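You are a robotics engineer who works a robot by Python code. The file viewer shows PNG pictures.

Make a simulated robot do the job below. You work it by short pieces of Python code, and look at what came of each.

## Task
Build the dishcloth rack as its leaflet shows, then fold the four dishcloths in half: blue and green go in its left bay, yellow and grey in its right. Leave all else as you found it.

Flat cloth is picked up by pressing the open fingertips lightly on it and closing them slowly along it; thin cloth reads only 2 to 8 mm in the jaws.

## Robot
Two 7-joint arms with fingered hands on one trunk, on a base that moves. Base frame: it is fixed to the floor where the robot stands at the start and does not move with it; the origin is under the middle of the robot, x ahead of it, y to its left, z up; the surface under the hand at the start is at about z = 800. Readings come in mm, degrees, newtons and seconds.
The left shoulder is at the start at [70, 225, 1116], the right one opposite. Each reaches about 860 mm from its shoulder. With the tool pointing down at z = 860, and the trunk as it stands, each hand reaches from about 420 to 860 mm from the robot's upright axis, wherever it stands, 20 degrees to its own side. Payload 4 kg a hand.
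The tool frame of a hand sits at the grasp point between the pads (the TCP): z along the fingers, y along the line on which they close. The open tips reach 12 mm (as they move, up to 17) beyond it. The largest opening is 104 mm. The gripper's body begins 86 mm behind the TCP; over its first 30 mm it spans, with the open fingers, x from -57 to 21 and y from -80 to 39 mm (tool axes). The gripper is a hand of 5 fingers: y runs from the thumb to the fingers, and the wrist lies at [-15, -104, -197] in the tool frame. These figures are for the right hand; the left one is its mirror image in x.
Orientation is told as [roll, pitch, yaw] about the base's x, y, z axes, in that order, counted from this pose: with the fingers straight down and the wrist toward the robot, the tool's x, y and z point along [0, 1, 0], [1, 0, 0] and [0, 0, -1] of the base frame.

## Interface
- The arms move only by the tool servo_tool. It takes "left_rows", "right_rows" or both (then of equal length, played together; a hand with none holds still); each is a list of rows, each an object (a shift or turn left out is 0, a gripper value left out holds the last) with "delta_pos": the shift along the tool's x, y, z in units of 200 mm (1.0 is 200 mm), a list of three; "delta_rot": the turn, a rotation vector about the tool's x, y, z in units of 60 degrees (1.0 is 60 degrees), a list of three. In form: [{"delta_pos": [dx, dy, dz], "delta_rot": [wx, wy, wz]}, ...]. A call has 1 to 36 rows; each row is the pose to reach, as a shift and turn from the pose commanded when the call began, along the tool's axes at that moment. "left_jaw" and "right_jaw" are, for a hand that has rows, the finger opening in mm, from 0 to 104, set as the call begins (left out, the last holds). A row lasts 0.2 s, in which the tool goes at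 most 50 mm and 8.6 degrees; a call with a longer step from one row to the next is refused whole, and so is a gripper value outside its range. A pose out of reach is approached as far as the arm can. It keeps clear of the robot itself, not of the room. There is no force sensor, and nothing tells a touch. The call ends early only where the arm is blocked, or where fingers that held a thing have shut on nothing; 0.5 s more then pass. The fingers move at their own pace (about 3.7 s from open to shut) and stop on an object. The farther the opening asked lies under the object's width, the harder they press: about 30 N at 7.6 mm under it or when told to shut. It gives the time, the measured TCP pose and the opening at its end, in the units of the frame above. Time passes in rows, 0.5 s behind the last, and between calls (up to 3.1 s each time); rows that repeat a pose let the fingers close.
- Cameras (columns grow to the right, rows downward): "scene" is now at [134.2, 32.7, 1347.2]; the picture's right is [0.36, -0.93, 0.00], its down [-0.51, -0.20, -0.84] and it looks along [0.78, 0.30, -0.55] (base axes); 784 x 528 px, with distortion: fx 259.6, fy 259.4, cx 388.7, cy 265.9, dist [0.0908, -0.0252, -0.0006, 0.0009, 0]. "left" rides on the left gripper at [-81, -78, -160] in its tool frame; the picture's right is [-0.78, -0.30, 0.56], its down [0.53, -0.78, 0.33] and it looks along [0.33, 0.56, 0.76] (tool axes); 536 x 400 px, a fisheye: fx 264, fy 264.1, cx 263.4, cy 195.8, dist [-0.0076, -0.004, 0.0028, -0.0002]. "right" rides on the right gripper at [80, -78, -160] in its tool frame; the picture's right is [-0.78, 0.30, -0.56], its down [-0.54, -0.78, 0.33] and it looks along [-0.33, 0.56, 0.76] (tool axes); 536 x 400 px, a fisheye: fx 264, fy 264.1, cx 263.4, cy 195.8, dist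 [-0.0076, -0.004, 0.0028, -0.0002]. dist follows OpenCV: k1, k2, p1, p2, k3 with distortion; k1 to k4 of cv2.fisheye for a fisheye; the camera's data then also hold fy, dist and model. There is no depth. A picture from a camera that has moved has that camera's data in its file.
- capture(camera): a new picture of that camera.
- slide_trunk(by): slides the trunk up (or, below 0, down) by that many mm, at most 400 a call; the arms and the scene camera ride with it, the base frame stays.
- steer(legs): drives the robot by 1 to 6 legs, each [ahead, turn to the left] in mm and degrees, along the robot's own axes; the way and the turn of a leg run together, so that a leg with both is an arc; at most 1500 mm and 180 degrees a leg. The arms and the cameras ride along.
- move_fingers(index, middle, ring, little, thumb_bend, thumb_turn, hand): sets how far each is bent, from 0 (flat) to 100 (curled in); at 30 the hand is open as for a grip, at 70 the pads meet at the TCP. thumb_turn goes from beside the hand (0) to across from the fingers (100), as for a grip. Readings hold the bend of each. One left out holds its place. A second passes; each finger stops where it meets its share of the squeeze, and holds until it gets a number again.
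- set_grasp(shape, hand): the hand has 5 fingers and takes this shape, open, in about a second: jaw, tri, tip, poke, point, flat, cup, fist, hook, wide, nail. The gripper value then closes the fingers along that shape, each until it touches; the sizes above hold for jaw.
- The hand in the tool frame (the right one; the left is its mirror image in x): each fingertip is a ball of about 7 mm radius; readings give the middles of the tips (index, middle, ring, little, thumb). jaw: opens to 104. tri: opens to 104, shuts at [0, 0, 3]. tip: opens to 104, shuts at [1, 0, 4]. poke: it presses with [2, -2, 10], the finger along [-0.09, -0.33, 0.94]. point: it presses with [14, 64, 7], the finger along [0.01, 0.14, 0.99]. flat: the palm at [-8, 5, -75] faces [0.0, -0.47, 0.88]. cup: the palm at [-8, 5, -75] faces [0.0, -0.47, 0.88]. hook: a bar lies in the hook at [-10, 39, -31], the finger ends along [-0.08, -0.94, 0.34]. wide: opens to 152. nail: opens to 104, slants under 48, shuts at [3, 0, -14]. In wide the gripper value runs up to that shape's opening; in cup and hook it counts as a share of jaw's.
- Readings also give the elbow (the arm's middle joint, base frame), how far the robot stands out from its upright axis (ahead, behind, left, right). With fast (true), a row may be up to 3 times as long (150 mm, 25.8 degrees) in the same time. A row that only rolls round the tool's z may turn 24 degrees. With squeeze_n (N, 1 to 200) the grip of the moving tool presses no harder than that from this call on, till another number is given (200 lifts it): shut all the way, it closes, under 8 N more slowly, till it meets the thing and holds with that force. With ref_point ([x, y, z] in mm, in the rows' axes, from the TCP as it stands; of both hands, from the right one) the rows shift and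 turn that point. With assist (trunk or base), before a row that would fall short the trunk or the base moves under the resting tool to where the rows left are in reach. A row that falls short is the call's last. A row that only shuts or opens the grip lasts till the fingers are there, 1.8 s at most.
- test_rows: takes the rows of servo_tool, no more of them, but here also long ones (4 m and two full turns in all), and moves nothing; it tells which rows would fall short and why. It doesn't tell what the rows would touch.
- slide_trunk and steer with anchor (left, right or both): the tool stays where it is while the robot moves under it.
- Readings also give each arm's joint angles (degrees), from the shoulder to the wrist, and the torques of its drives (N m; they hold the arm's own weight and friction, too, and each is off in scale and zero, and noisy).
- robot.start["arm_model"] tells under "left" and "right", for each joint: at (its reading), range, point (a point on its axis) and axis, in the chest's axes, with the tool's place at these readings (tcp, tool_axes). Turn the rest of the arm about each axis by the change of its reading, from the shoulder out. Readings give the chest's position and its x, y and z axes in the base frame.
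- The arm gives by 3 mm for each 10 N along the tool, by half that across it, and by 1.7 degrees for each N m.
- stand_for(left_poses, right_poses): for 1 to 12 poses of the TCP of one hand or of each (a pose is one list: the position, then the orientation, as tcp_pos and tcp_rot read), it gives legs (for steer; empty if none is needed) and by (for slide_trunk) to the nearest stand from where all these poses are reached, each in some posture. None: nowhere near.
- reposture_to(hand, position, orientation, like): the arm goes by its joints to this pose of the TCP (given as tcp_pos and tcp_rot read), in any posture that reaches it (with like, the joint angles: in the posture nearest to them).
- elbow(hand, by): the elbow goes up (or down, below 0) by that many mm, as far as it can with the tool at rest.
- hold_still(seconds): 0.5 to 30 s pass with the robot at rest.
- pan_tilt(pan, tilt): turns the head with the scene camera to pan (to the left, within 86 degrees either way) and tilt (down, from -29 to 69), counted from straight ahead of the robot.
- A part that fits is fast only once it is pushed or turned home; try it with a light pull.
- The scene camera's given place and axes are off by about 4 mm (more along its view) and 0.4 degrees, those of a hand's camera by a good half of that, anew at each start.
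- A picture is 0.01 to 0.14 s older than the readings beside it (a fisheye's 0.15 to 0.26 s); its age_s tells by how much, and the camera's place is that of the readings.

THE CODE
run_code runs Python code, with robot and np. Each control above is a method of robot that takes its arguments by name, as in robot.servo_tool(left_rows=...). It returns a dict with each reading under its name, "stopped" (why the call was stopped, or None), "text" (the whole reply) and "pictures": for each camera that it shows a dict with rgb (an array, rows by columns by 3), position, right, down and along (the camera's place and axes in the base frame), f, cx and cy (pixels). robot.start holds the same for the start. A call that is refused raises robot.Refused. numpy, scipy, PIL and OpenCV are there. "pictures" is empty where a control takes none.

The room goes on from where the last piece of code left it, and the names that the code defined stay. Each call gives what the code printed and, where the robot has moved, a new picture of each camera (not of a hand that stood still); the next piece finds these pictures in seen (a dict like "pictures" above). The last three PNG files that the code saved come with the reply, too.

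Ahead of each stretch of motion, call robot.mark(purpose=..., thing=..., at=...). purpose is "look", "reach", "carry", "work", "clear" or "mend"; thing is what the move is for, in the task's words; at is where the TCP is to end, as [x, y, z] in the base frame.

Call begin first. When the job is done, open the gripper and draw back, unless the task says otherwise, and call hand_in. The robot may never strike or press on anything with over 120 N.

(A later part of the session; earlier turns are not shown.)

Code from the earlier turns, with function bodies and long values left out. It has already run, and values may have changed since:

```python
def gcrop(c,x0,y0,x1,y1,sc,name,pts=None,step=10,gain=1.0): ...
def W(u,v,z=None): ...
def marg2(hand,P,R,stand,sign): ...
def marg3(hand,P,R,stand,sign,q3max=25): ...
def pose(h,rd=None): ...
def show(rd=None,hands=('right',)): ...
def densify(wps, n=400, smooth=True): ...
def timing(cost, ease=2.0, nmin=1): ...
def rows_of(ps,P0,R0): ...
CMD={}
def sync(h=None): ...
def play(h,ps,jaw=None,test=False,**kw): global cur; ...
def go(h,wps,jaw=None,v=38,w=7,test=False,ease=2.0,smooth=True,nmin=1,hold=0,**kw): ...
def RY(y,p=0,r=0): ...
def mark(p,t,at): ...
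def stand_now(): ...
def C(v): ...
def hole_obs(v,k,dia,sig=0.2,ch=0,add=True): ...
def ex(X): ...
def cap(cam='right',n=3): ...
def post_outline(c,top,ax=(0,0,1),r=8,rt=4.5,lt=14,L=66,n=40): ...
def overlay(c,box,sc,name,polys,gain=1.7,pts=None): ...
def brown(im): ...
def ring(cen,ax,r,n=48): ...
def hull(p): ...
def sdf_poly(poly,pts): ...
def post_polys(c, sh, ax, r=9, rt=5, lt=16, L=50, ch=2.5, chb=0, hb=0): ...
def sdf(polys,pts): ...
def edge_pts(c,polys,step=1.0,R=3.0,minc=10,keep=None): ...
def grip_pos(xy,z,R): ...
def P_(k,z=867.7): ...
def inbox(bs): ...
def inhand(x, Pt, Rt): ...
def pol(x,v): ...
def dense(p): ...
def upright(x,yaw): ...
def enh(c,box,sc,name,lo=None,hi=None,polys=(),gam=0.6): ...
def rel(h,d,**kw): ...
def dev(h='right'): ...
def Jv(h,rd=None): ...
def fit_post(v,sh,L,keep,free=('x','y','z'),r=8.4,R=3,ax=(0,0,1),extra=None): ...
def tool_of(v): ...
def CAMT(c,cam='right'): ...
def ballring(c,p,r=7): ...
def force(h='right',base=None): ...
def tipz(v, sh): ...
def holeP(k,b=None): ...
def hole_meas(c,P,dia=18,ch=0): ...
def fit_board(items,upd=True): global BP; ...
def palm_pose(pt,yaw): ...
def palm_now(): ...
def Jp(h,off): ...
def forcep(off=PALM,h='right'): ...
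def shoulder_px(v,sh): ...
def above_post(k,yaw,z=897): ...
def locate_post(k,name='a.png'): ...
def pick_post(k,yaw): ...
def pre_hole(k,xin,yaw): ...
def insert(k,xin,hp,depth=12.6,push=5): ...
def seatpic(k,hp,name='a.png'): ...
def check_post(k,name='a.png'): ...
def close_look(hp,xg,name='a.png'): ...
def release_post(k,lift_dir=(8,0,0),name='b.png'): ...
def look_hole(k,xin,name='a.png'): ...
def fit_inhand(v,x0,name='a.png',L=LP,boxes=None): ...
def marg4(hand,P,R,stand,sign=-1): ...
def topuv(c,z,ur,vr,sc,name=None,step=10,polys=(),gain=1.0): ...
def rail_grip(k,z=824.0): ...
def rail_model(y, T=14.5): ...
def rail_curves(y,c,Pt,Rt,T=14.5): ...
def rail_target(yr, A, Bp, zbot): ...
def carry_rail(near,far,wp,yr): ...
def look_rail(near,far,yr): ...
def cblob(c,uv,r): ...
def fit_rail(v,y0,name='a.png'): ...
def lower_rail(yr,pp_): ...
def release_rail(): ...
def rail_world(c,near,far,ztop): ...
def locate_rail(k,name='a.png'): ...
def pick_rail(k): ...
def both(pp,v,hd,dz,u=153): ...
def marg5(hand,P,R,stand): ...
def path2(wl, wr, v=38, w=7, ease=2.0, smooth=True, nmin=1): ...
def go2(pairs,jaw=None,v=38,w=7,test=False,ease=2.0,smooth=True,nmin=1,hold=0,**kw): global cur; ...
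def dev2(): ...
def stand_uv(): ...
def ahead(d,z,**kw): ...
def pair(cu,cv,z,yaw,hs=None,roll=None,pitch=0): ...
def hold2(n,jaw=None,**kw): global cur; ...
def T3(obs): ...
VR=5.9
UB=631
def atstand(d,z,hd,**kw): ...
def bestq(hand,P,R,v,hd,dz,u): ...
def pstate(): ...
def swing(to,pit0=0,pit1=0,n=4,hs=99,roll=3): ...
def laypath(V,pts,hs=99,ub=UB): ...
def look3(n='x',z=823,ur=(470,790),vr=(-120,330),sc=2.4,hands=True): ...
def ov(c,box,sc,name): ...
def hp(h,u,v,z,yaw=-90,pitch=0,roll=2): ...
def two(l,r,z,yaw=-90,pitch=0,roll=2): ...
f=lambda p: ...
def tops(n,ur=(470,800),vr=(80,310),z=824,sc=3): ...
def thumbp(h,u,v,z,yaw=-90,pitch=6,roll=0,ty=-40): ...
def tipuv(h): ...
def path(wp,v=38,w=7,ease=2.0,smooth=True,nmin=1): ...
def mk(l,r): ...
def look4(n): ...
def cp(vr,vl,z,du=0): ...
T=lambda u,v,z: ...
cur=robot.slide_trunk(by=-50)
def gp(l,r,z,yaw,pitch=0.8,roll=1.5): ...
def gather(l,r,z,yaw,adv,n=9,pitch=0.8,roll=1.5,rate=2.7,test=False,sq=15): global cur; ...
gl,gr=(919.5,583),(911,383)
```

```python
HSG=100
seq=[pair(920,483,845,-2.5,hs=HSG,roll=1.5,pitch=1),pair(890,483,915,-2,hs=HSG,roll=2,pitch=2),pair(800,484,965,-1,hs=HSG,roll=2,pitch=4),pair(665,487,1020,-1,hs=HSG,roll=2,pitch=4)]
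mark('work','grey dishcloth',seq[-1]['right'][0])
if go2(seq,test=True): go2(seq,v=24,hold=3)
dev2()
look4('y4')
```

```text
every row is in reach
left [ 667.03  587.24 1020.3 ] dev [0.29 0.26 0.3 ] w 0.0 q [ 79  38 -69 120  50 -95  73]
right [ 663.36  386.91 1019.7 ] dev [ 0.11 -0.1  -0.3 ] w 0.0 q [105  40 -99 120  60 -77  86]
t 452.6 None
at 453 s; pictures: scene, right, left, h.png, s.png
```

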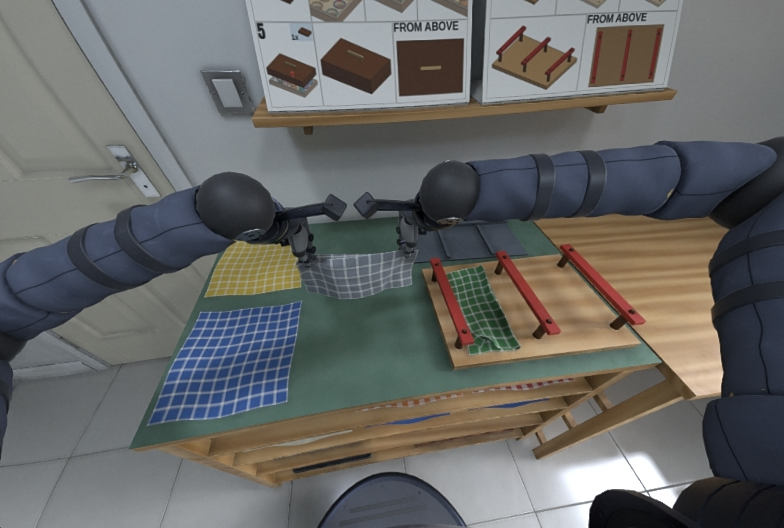

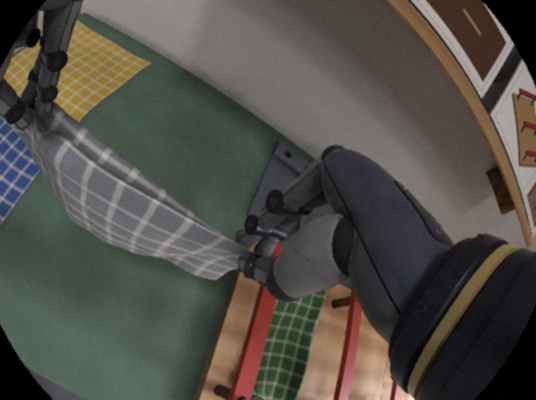

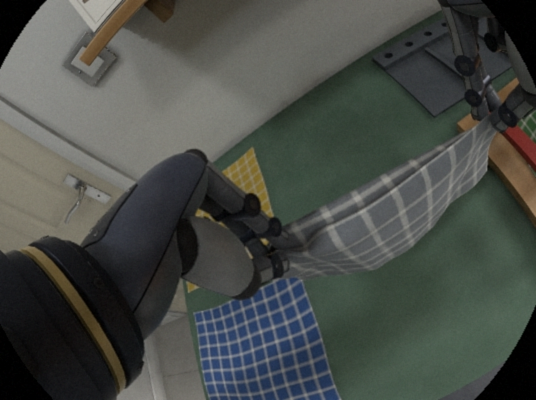

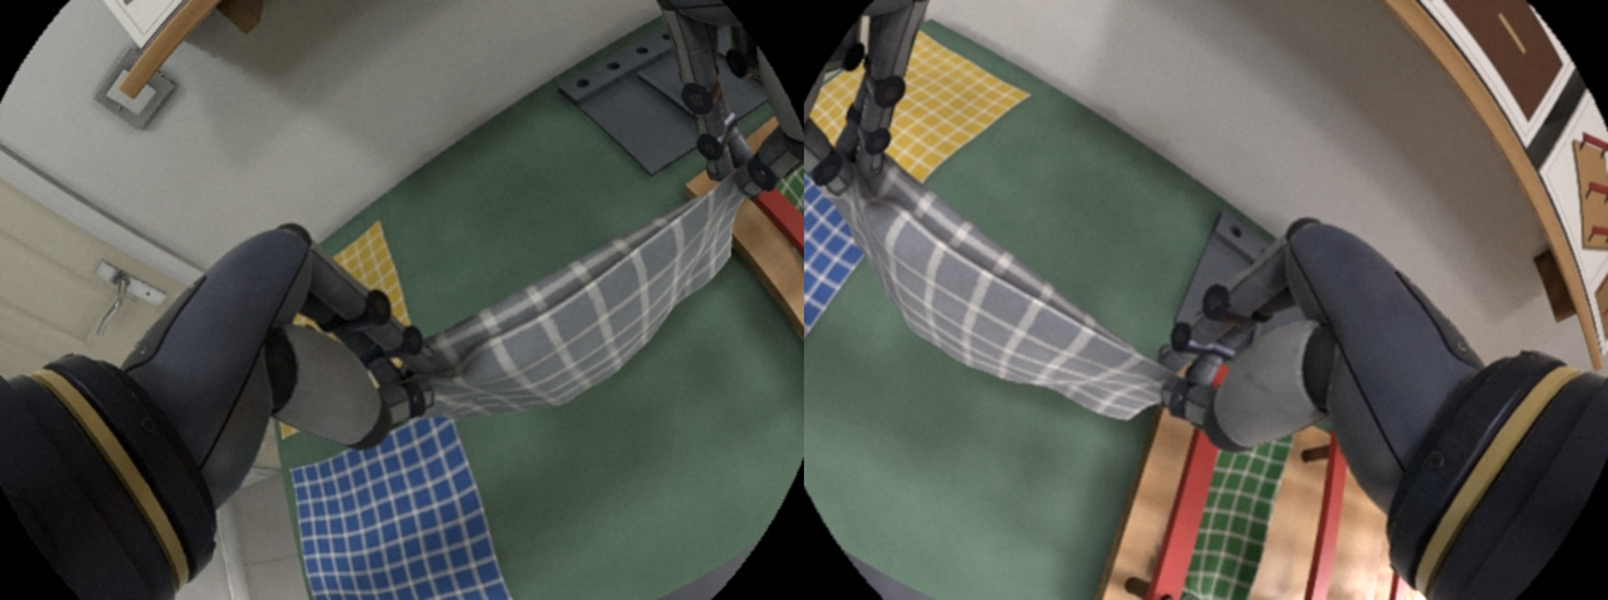

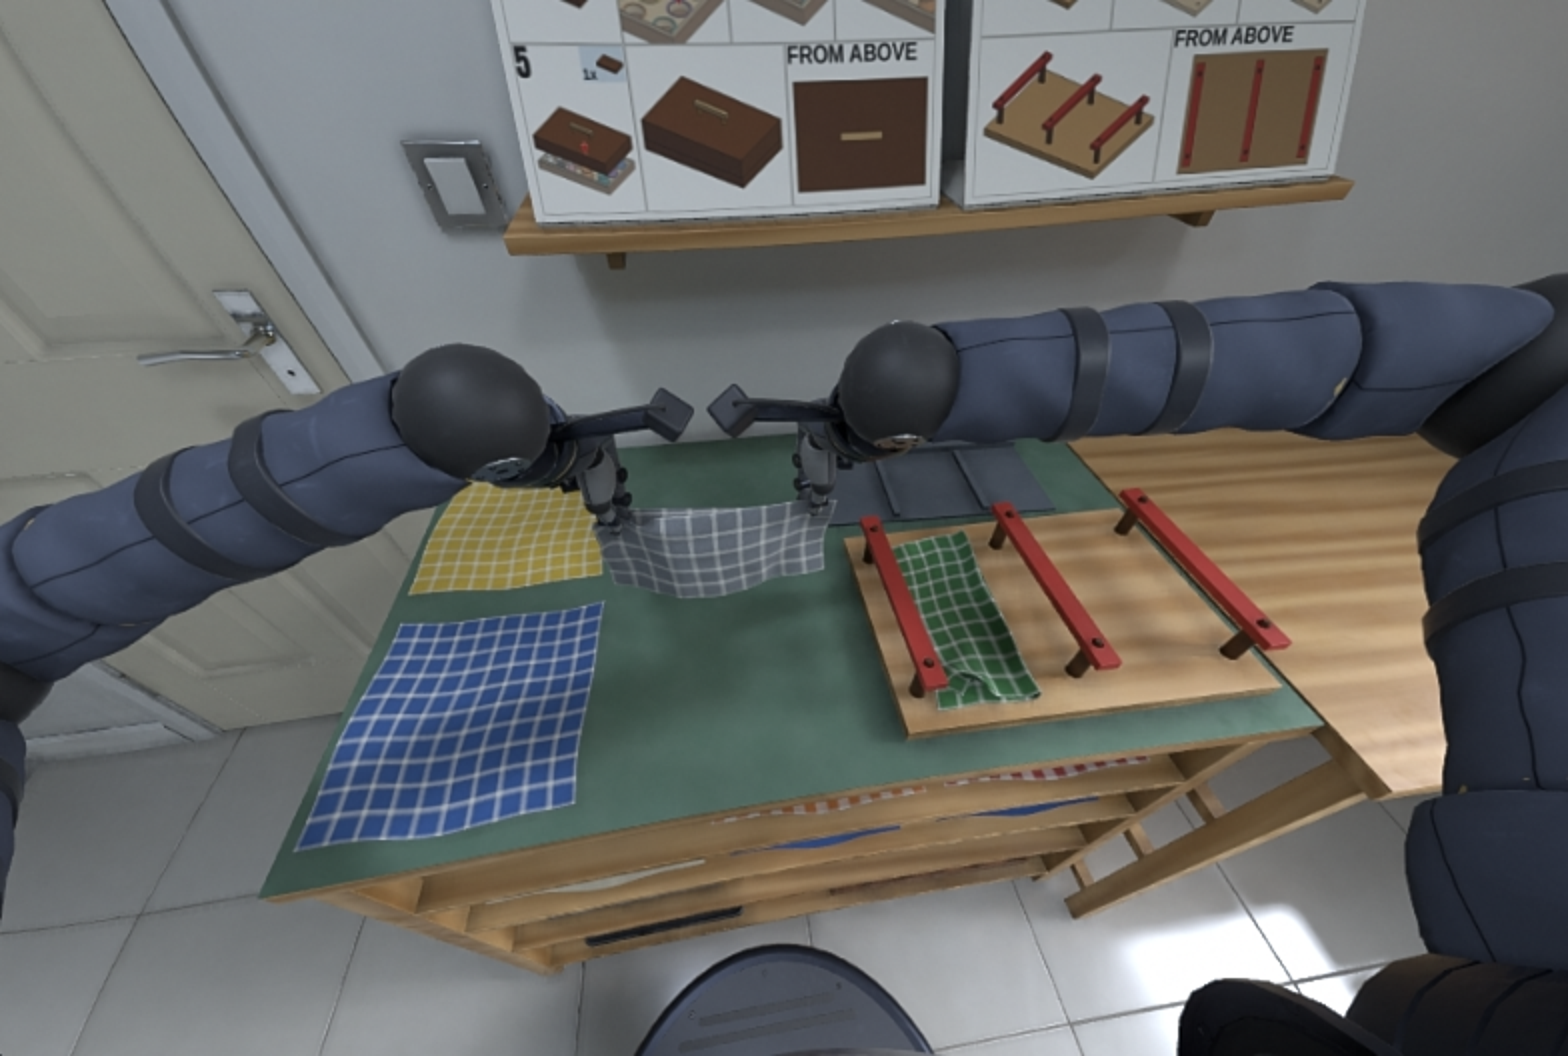

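```python
mark('carry','grey dishcloth',pair(UB,VR-45,858,-90,hs=HSG)['right'][0])
cur=robot.steer(legs=[[0,-51]]); print(cur['stopped']); sync(); dev2(); print(stand_uv())
def laypath(V,pts,hs=100,ub=UB,roll=2): return [pair(ub,V+dv,z,-90,hs=hs,roll=roll,pitch=p) for dv,z,p in pts]
seqA=swing((UB,VR+54,1018,-90),4,2,hs=HSG,roll=2)+laypath(VR,[(60,965,3)])
seqB=laypath(VR,[(50,925,8),(12,888,14),(-22,868,18),(-42,860,20)])
if go2(seqA+seqB,test=True): go2(seqA,v=26,w=6,hold=2)
dev2()
look3('y5',vr=(-125,195),sc=3)
```

```text
None
left [ 537.18  137.03 1019.9 ] dev [0. 0. 0.] w 0.0 q [ 79  38 -69 120  50 -95  73]
right [ 376.79   16.45 1019.4 ] dev [0. 0. 0.] w 0.0 q [105  40 -99 120  60 -77  86]
t 456.4 None
(np.float64(141.0810355580883), np.float64(495.7957658208241), np.float64(-53.03544256630303))
every row is in reach
left [730.95  65.92 965.7 ] dev [-0.05  0.02  0.7 ] w 0.0 q [ 74  38 -62  68  81 -63 -13]
right [531.48  65.75 964.8 ] dev [ 0.48 -0.15 -0.2 ] w 0.0 q [  95   -2  -98   79   60 -100  116]
t 460.3 None
at 461 s; pictures: scene, right, left, h.png, t.png
```

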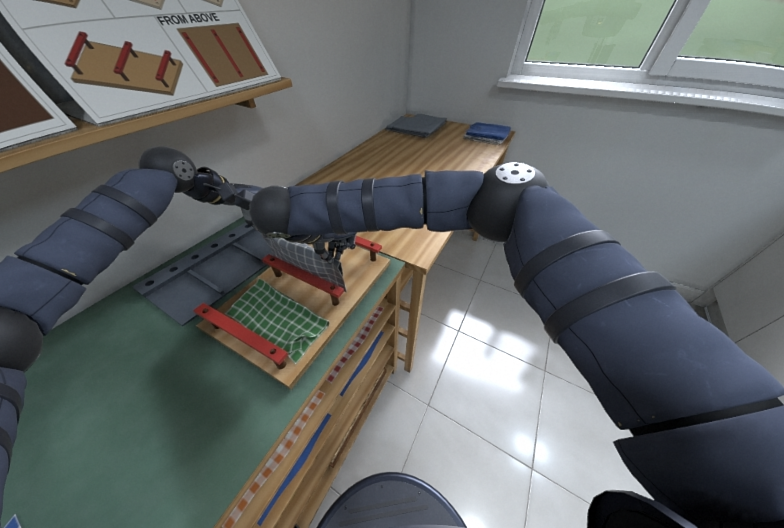

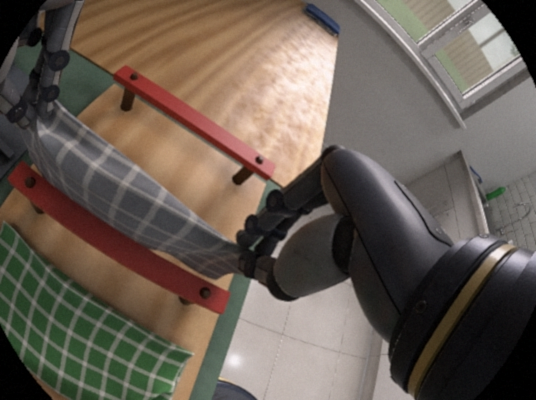

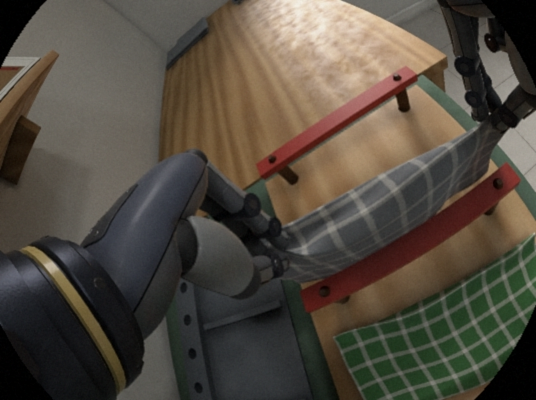

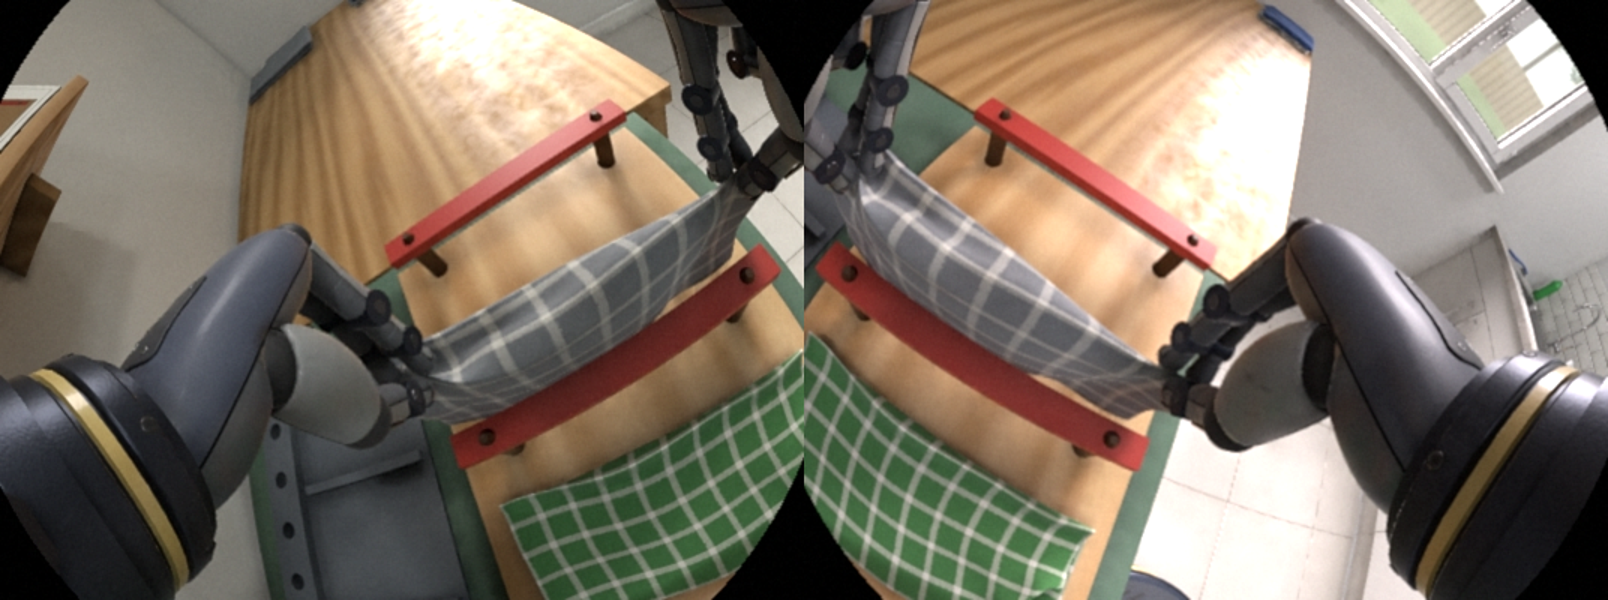

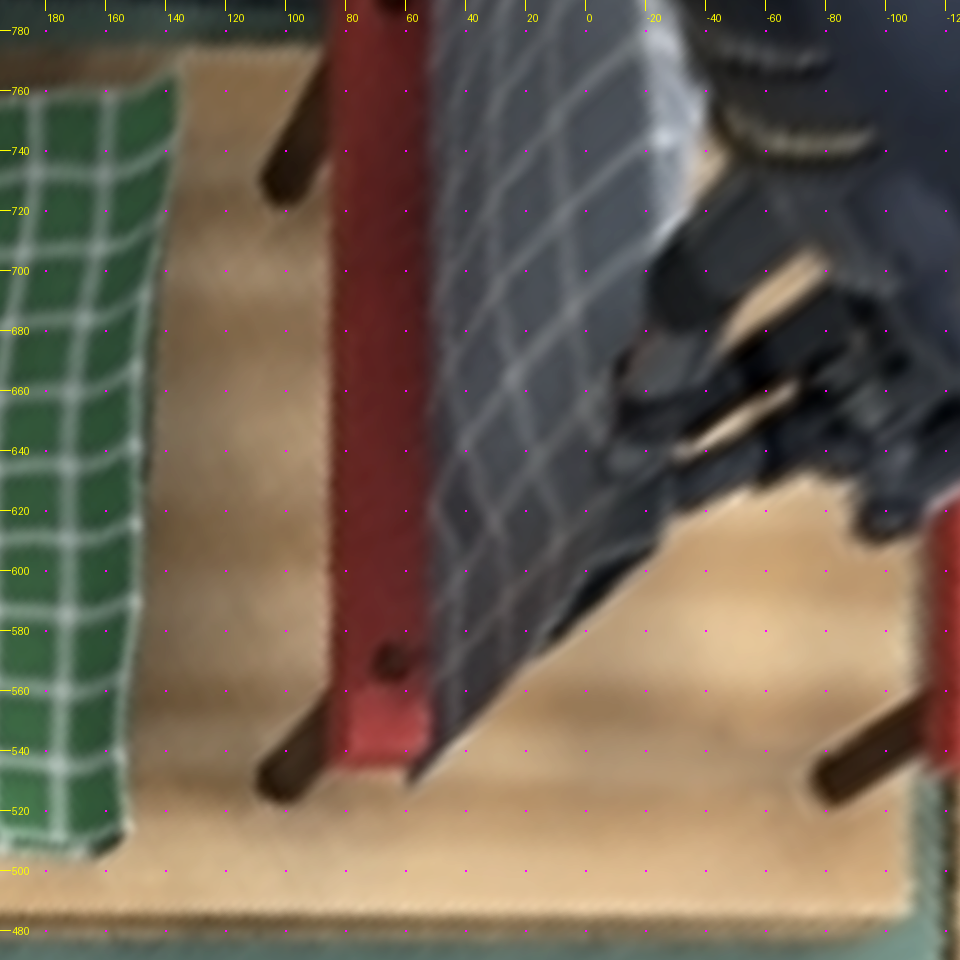

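```python
go2(seqB,v=16,w=5,hold=2)
dev2()
look3('y6',vr=(-125,195),sc=3); tops('y6',vr=(-105,125))
```

```text
left [731.32 -35.96 860.  ] dev [ 0.32  0.14 -0.  ] w 0.0 q [ 64  21 -55  42  90 -38 -41]
right [531.56 -36.08 860.2 ] dev [0.56 0.02 0.2 ] w 0.0 q [  78   -1 -101   66   28  -94  113]
t 464.4 None
at 464 s; pictures: scene, right, left, h.png, t.png
```

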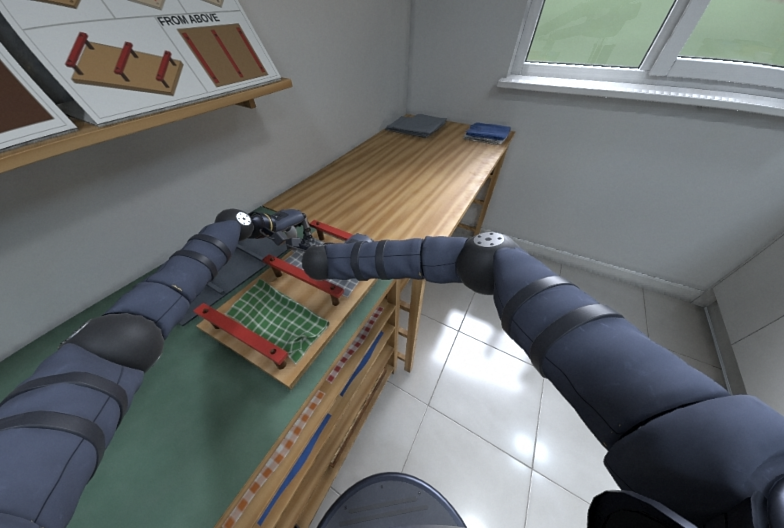

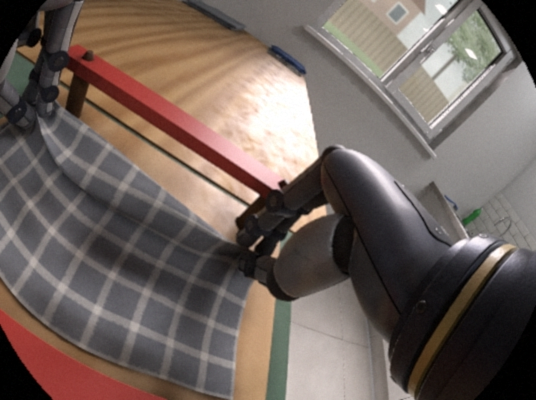

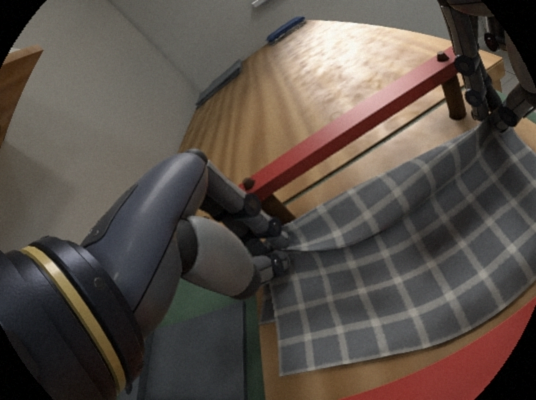

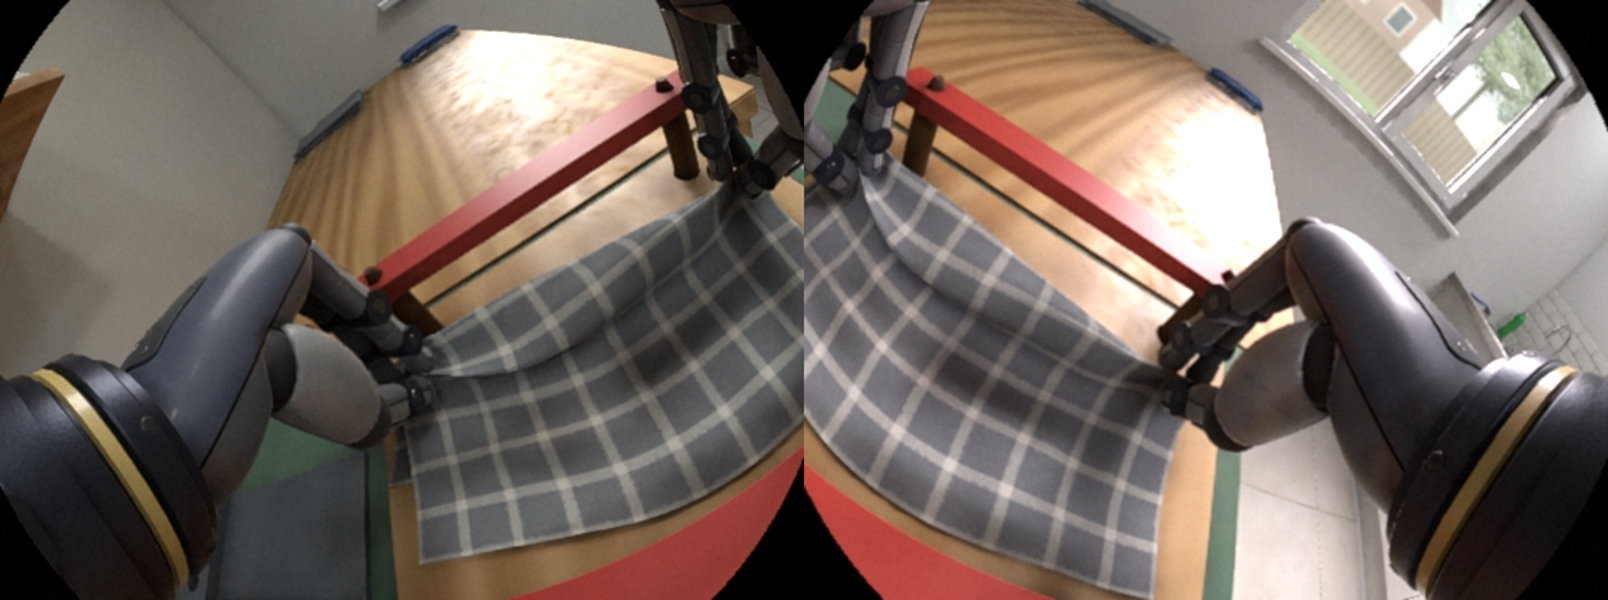

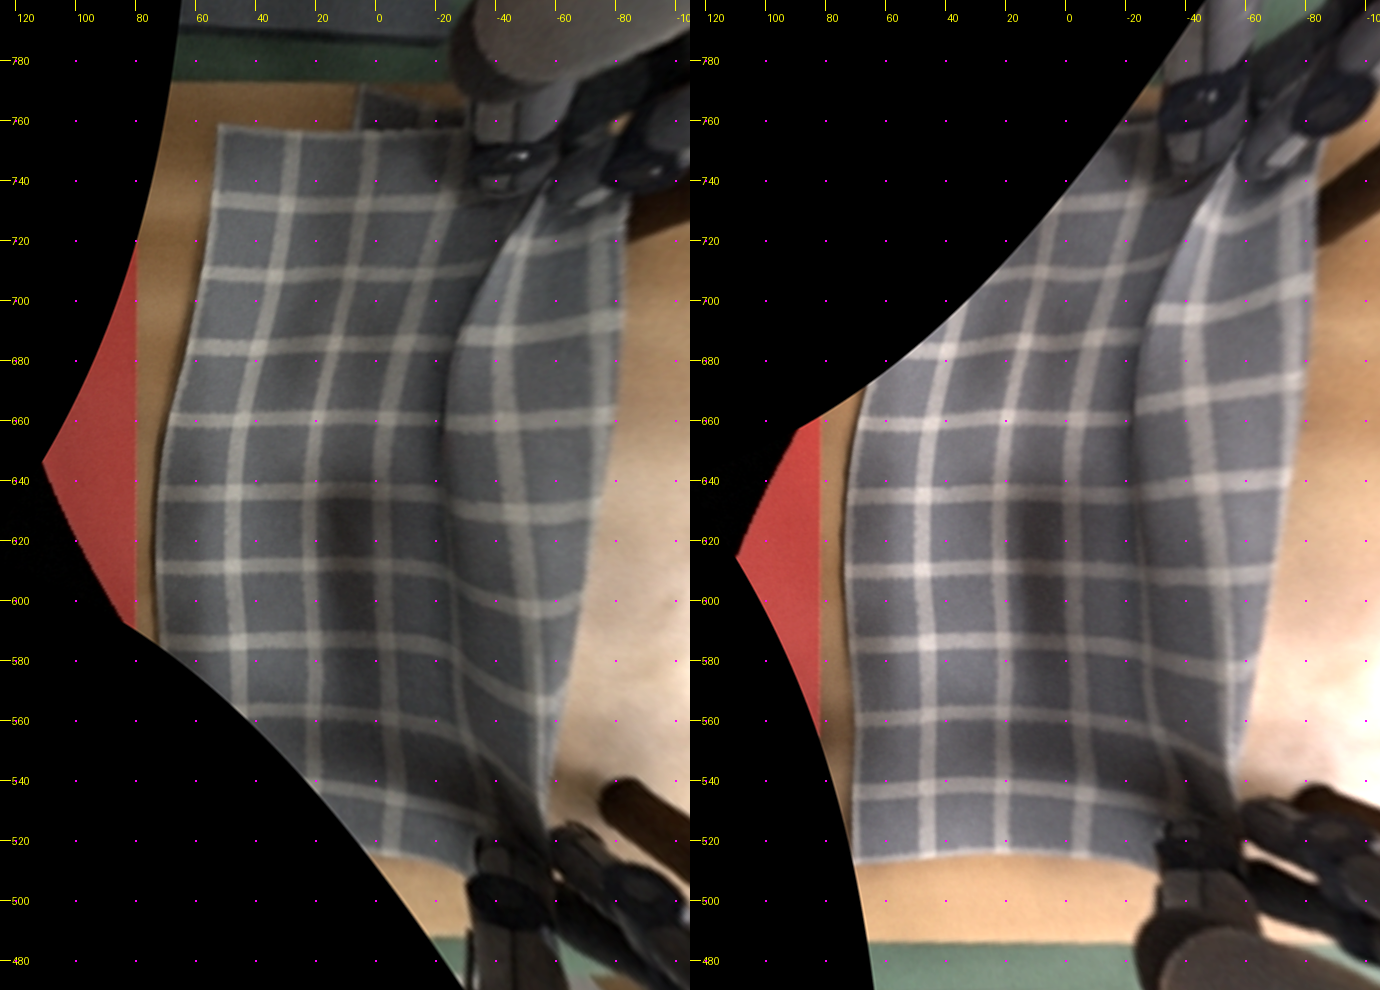

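```python
print(cur['left_fingertips'],cur['right_fingertips'])
gcrop(C('y4r'),0,50,150,230,6,'a.png',gain=1.5)
gcrop(C('y6r'),0,50,150,230,6,'b.png',gain=1.5)
gcrop(C('y6l'),230,170,400,340,6,'c.png',gain=1.6)
```

```text
[[-9.4, -2.9, 2.5], [9.8, -2.1, 3.5], [25.4, -5.1, -65.2], [36.3, -5.6, -71.3], [-2.5, -16.4, 3.1]] [[9.5, -3.3, 2.2], [-8.5, -1.9, 3.3], [-25.8, -5.0, -66.0], [-36.6, -5.1, -70.2], [0.6, -16.5, 1.7]]
at 464 s; pictures: a.png, b.png, c.png
```

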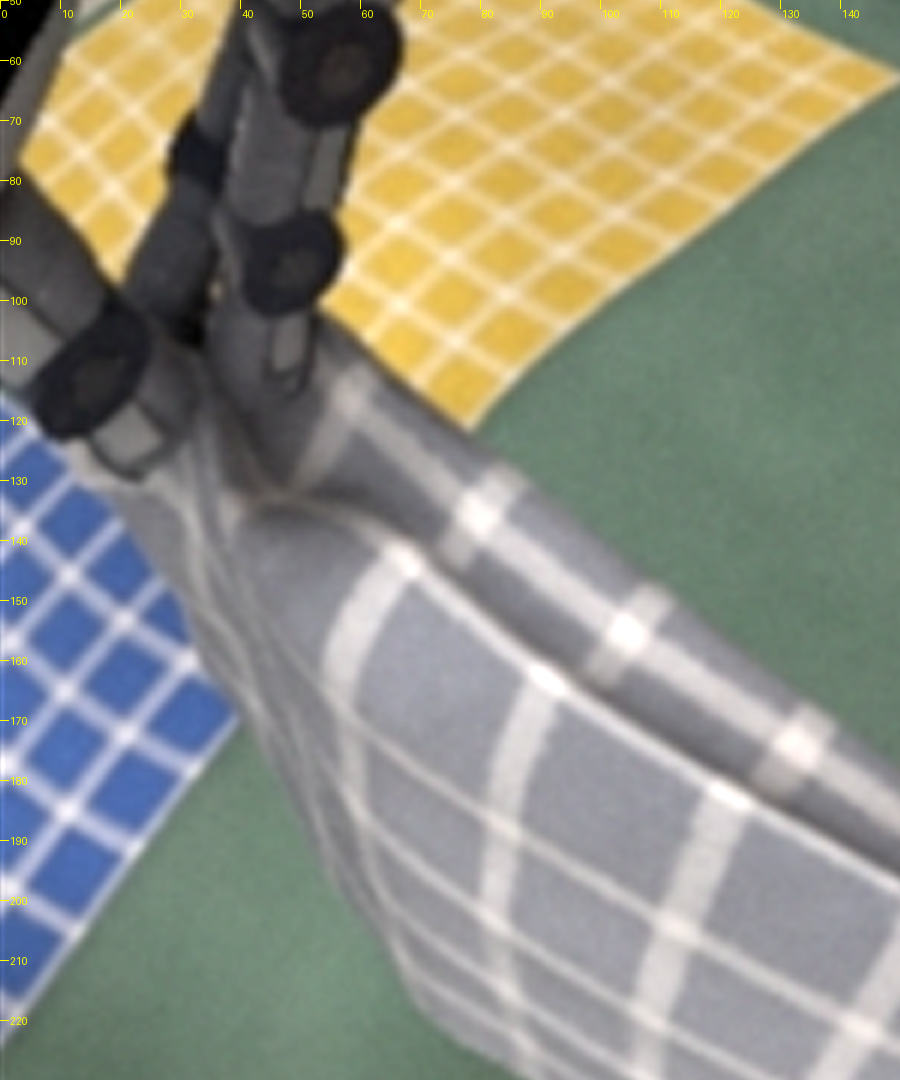

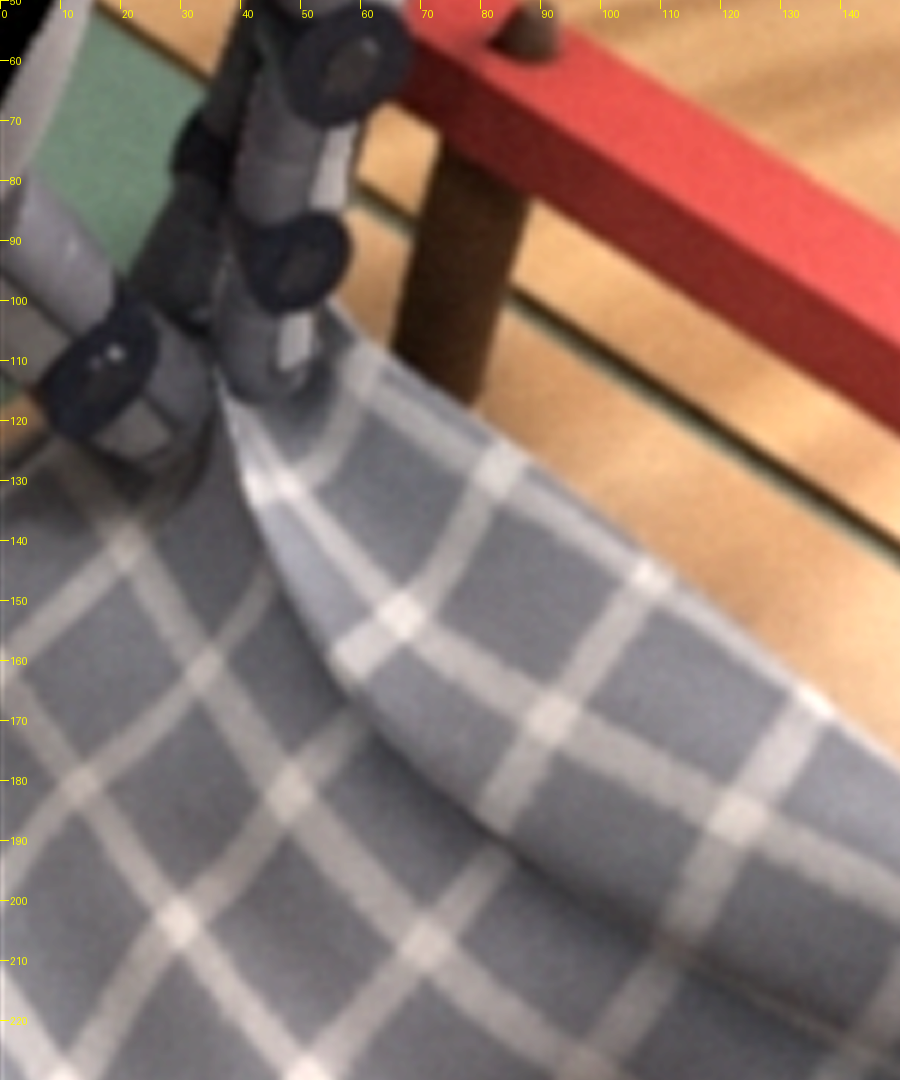

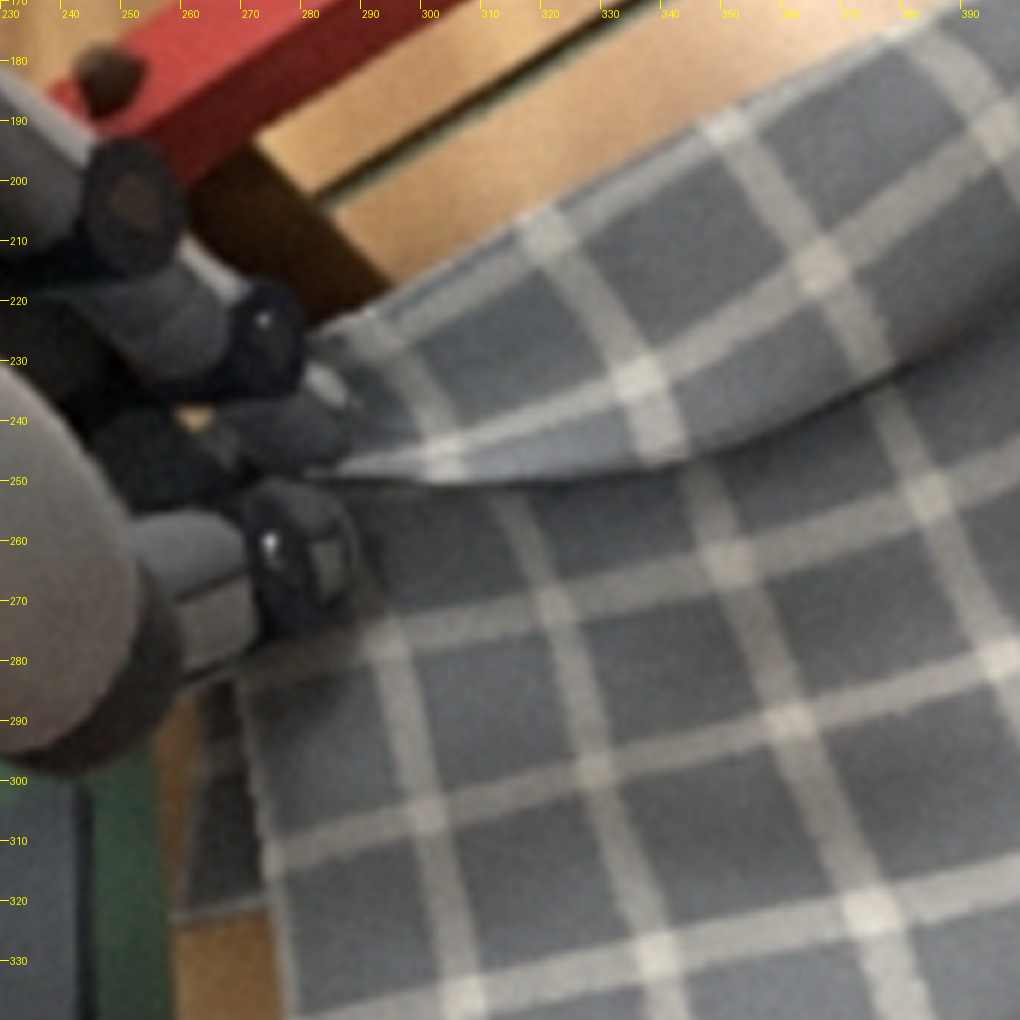

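```python
seqU=laypath(VR,[(-42,900,12),(-52,950,4),(-60,978,0)])
seqD=laypath(VR,[(-62,958,-2),(-48,925,-6),(-12,890,-12),(20,870,-17),(40,862,-20)])
mark('mend','grey dishcloth',seqD[-1]['right'][0])
if go2(seqU+seqD,test=True):
    go2(seqU,v=20,w=6,hold=2)
    dev2()
    look3('y7',vr=(-125,195),sc=3); tops('y7',vr=(-105,125))
```

```text
left hand would fall short: row 4, 5, 6, 7, 8 (row 4: the arm is stretched; short by 5.0 mm and 1.0 degrees; another posture of the arm reaches the last pose; with assist the robot looks for a place from which the rows are in reach)
left fingertips at the last pose, as now bent (base frame): [[698.0, 191.0, 862.0], [717.0, 194.0, 860.0], [738.0, 178.0, 925.0], [750.0, 179.0, 930.0], [702.0, 205.0, 865.0]]
right fingertips at the last pose, as now bent (base frame): [[520.0, 155.0, 862.0], [503.0, 151.0, 860.0], [488.0, 127.0, 925.0], [476.0, 124.0, 928.0], [509.0, 166.0, 865.0]]
at 464 s; pictures: scene
```

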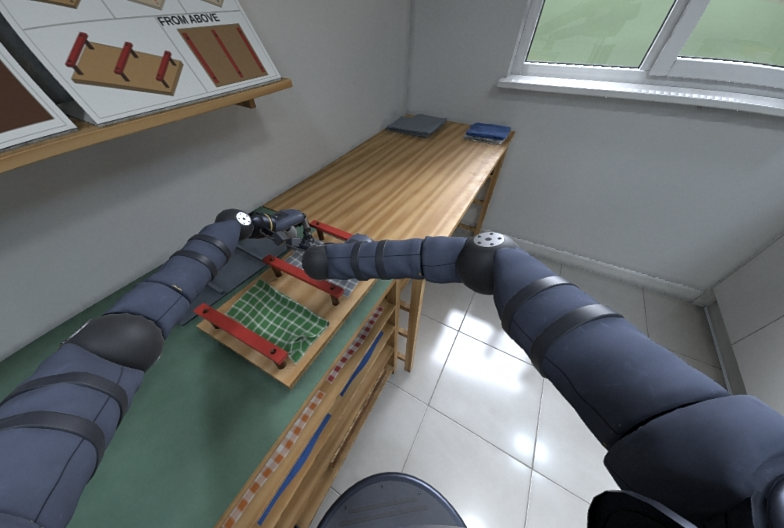

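```python
seqU=laypath(VR,[(-44,900,17),(-52,950,12),(-56,978,10)])
seqD=laypath(VR,[(-57,958,9),(-45,925,6),(-10,890,-3),(20,870,-11),(40,862,-16)])
mark('mend','grey dishcloth',seqD[-1]['right'][0])
if go2(seqU+seqD,test=True):
    go2(seqU,v=20,w=6,hold=2)
    dev2()
    look3('y7',vr=(-125,195),sc=3); tops('y7',vr=(-105,125))
```

```text
every row is in reach
left [731.28 -49.83 978.1 ] dev [0.28 0.27 0.1 ] w 0.0 q [ 81  16 -59  33  84 -55 -29]
right [531.06 -50.16 977.6 ] dev [ 0.06 -0.06 -0.4 ] w 0.0 q [ 88   4 -90  69  42 -97 100]
t 466.5 None
at 468 s; pictures: scene, right, left, h.png, t.png
```

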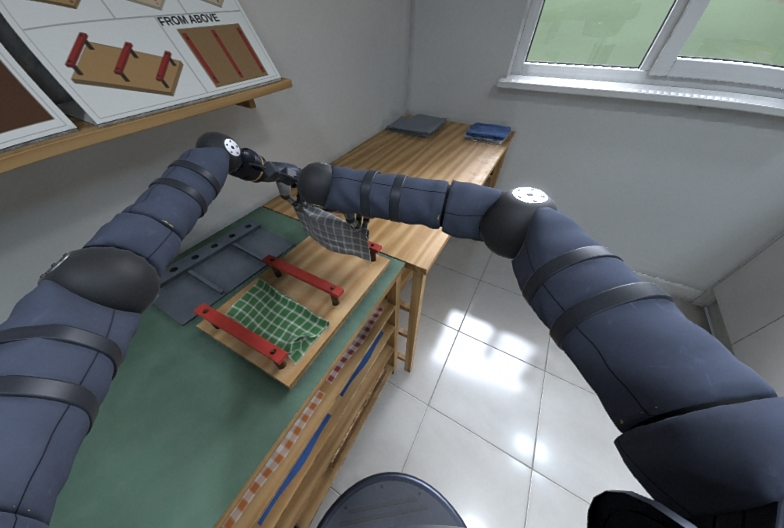

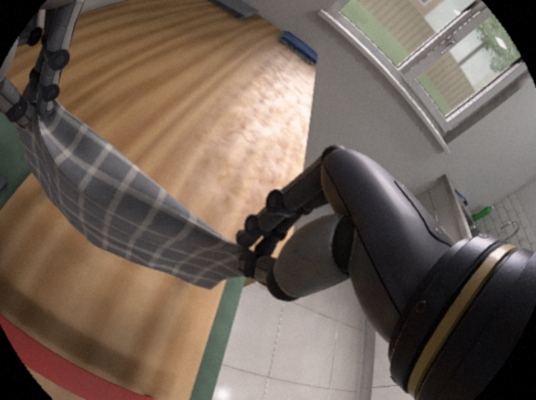

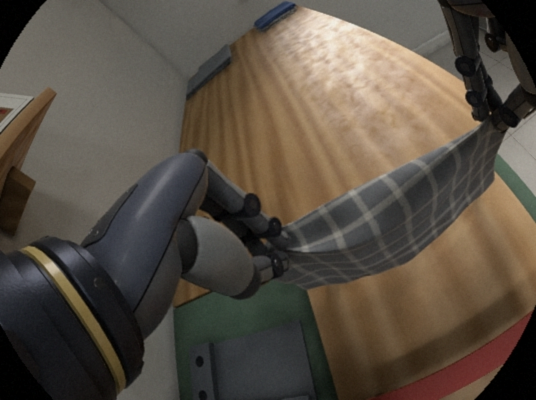

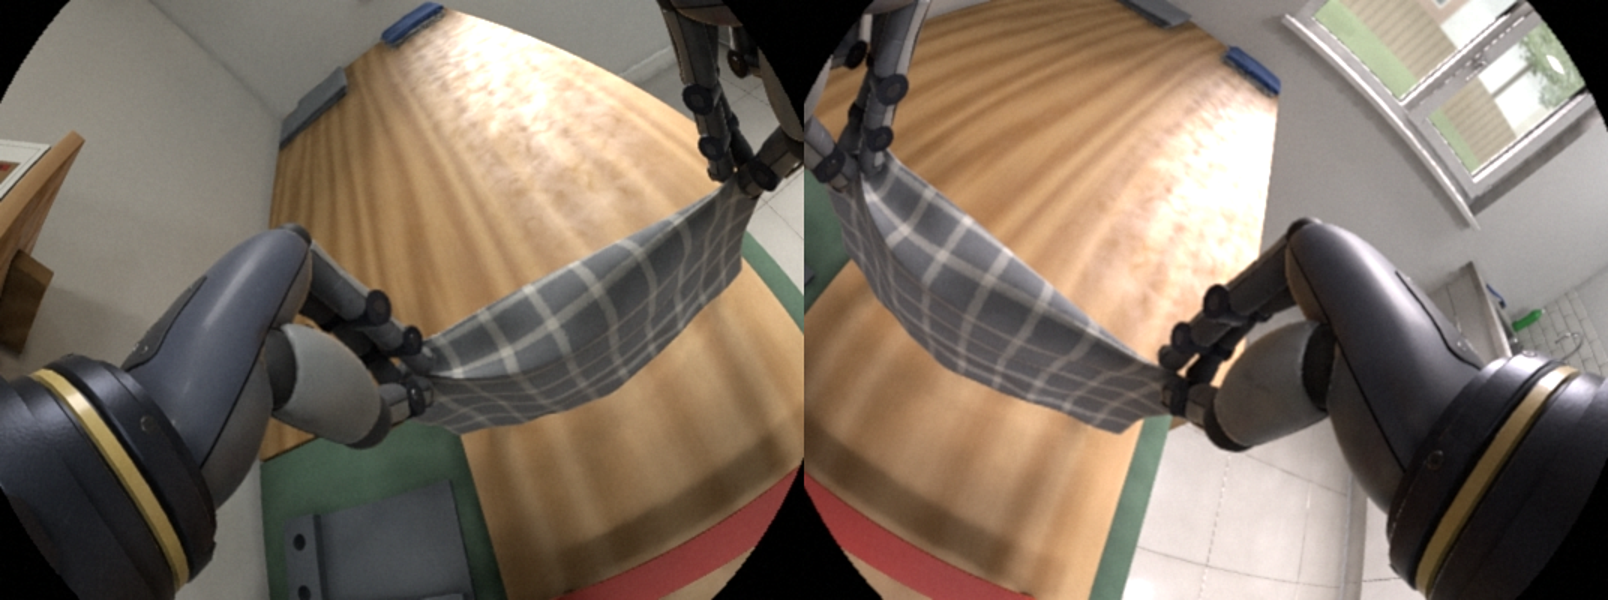

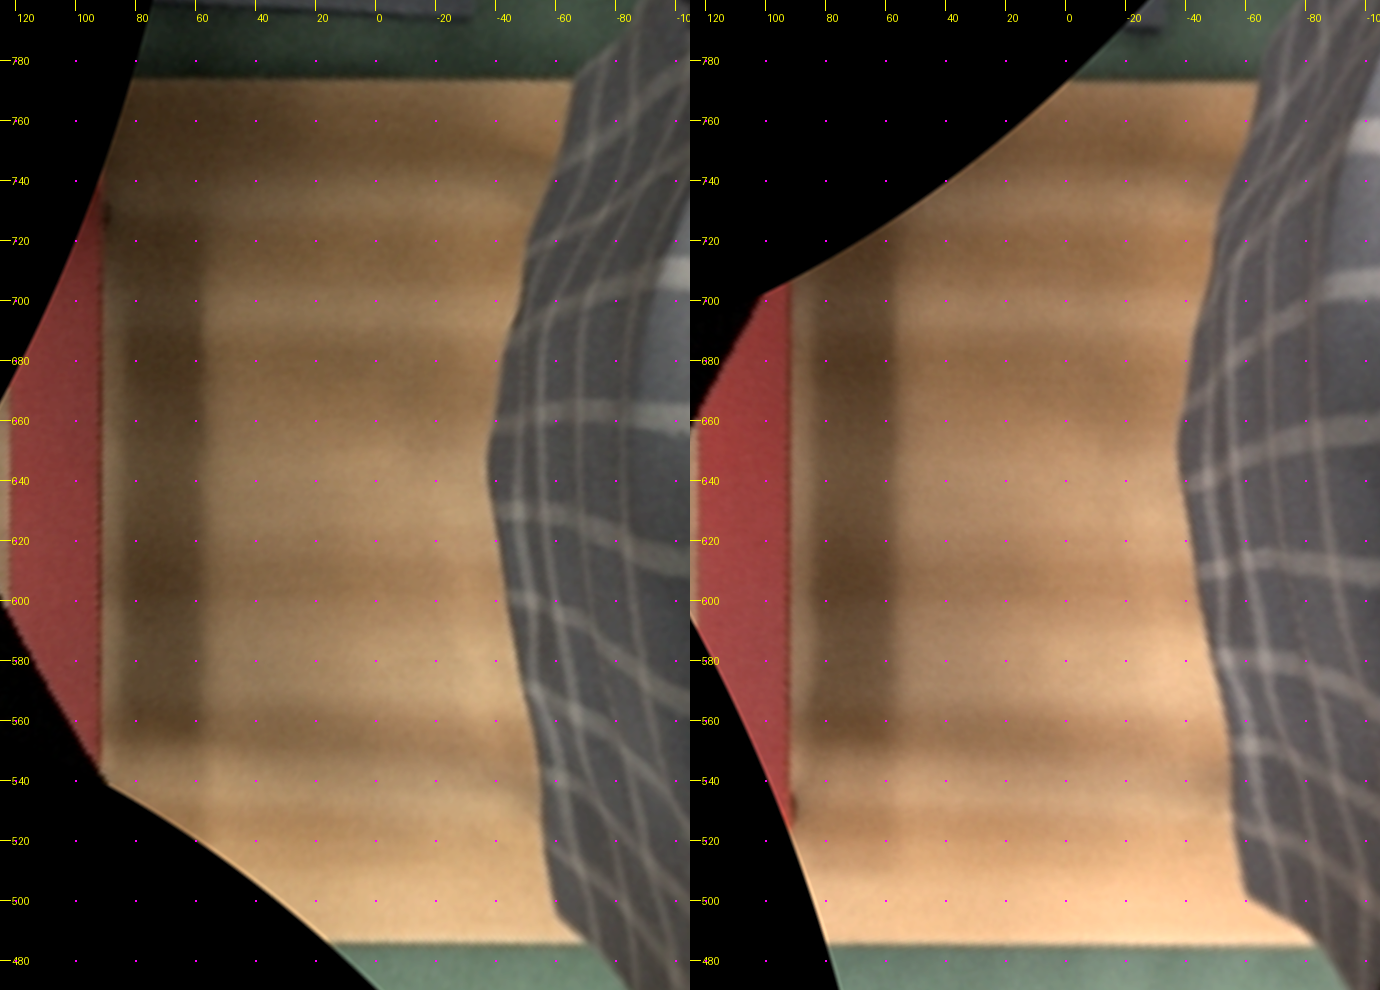

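```python
seqD=laypath(VR,[(-63,955,11),(-56,932,9),(-14,892,-2),(20,870,-11),(42,862,-16)])
if go2(seqD,test=True):
    go2(seqD,v=16,w=5,hold=2)
    dev2()
    look3('y8',vr=(-125,195),sc=3); tops('y8',vr=(-105,125))
```

```text
every row is in reach
left [731.06  48.25 861.8 ] dev [ 0.06  0.35 -0.2 ] w 0.0 q [ 77  17 -70  34  80 -69 -24]
right [531.55  47.88 861.7 ] dev [ 0.55 -0.02 -0.3 ] w 0.0 q [ 76   2 -84  67  54 -92 102]
t 471.2 None
at 471 s; pictures: scene, right, left, h.png, t.png
```

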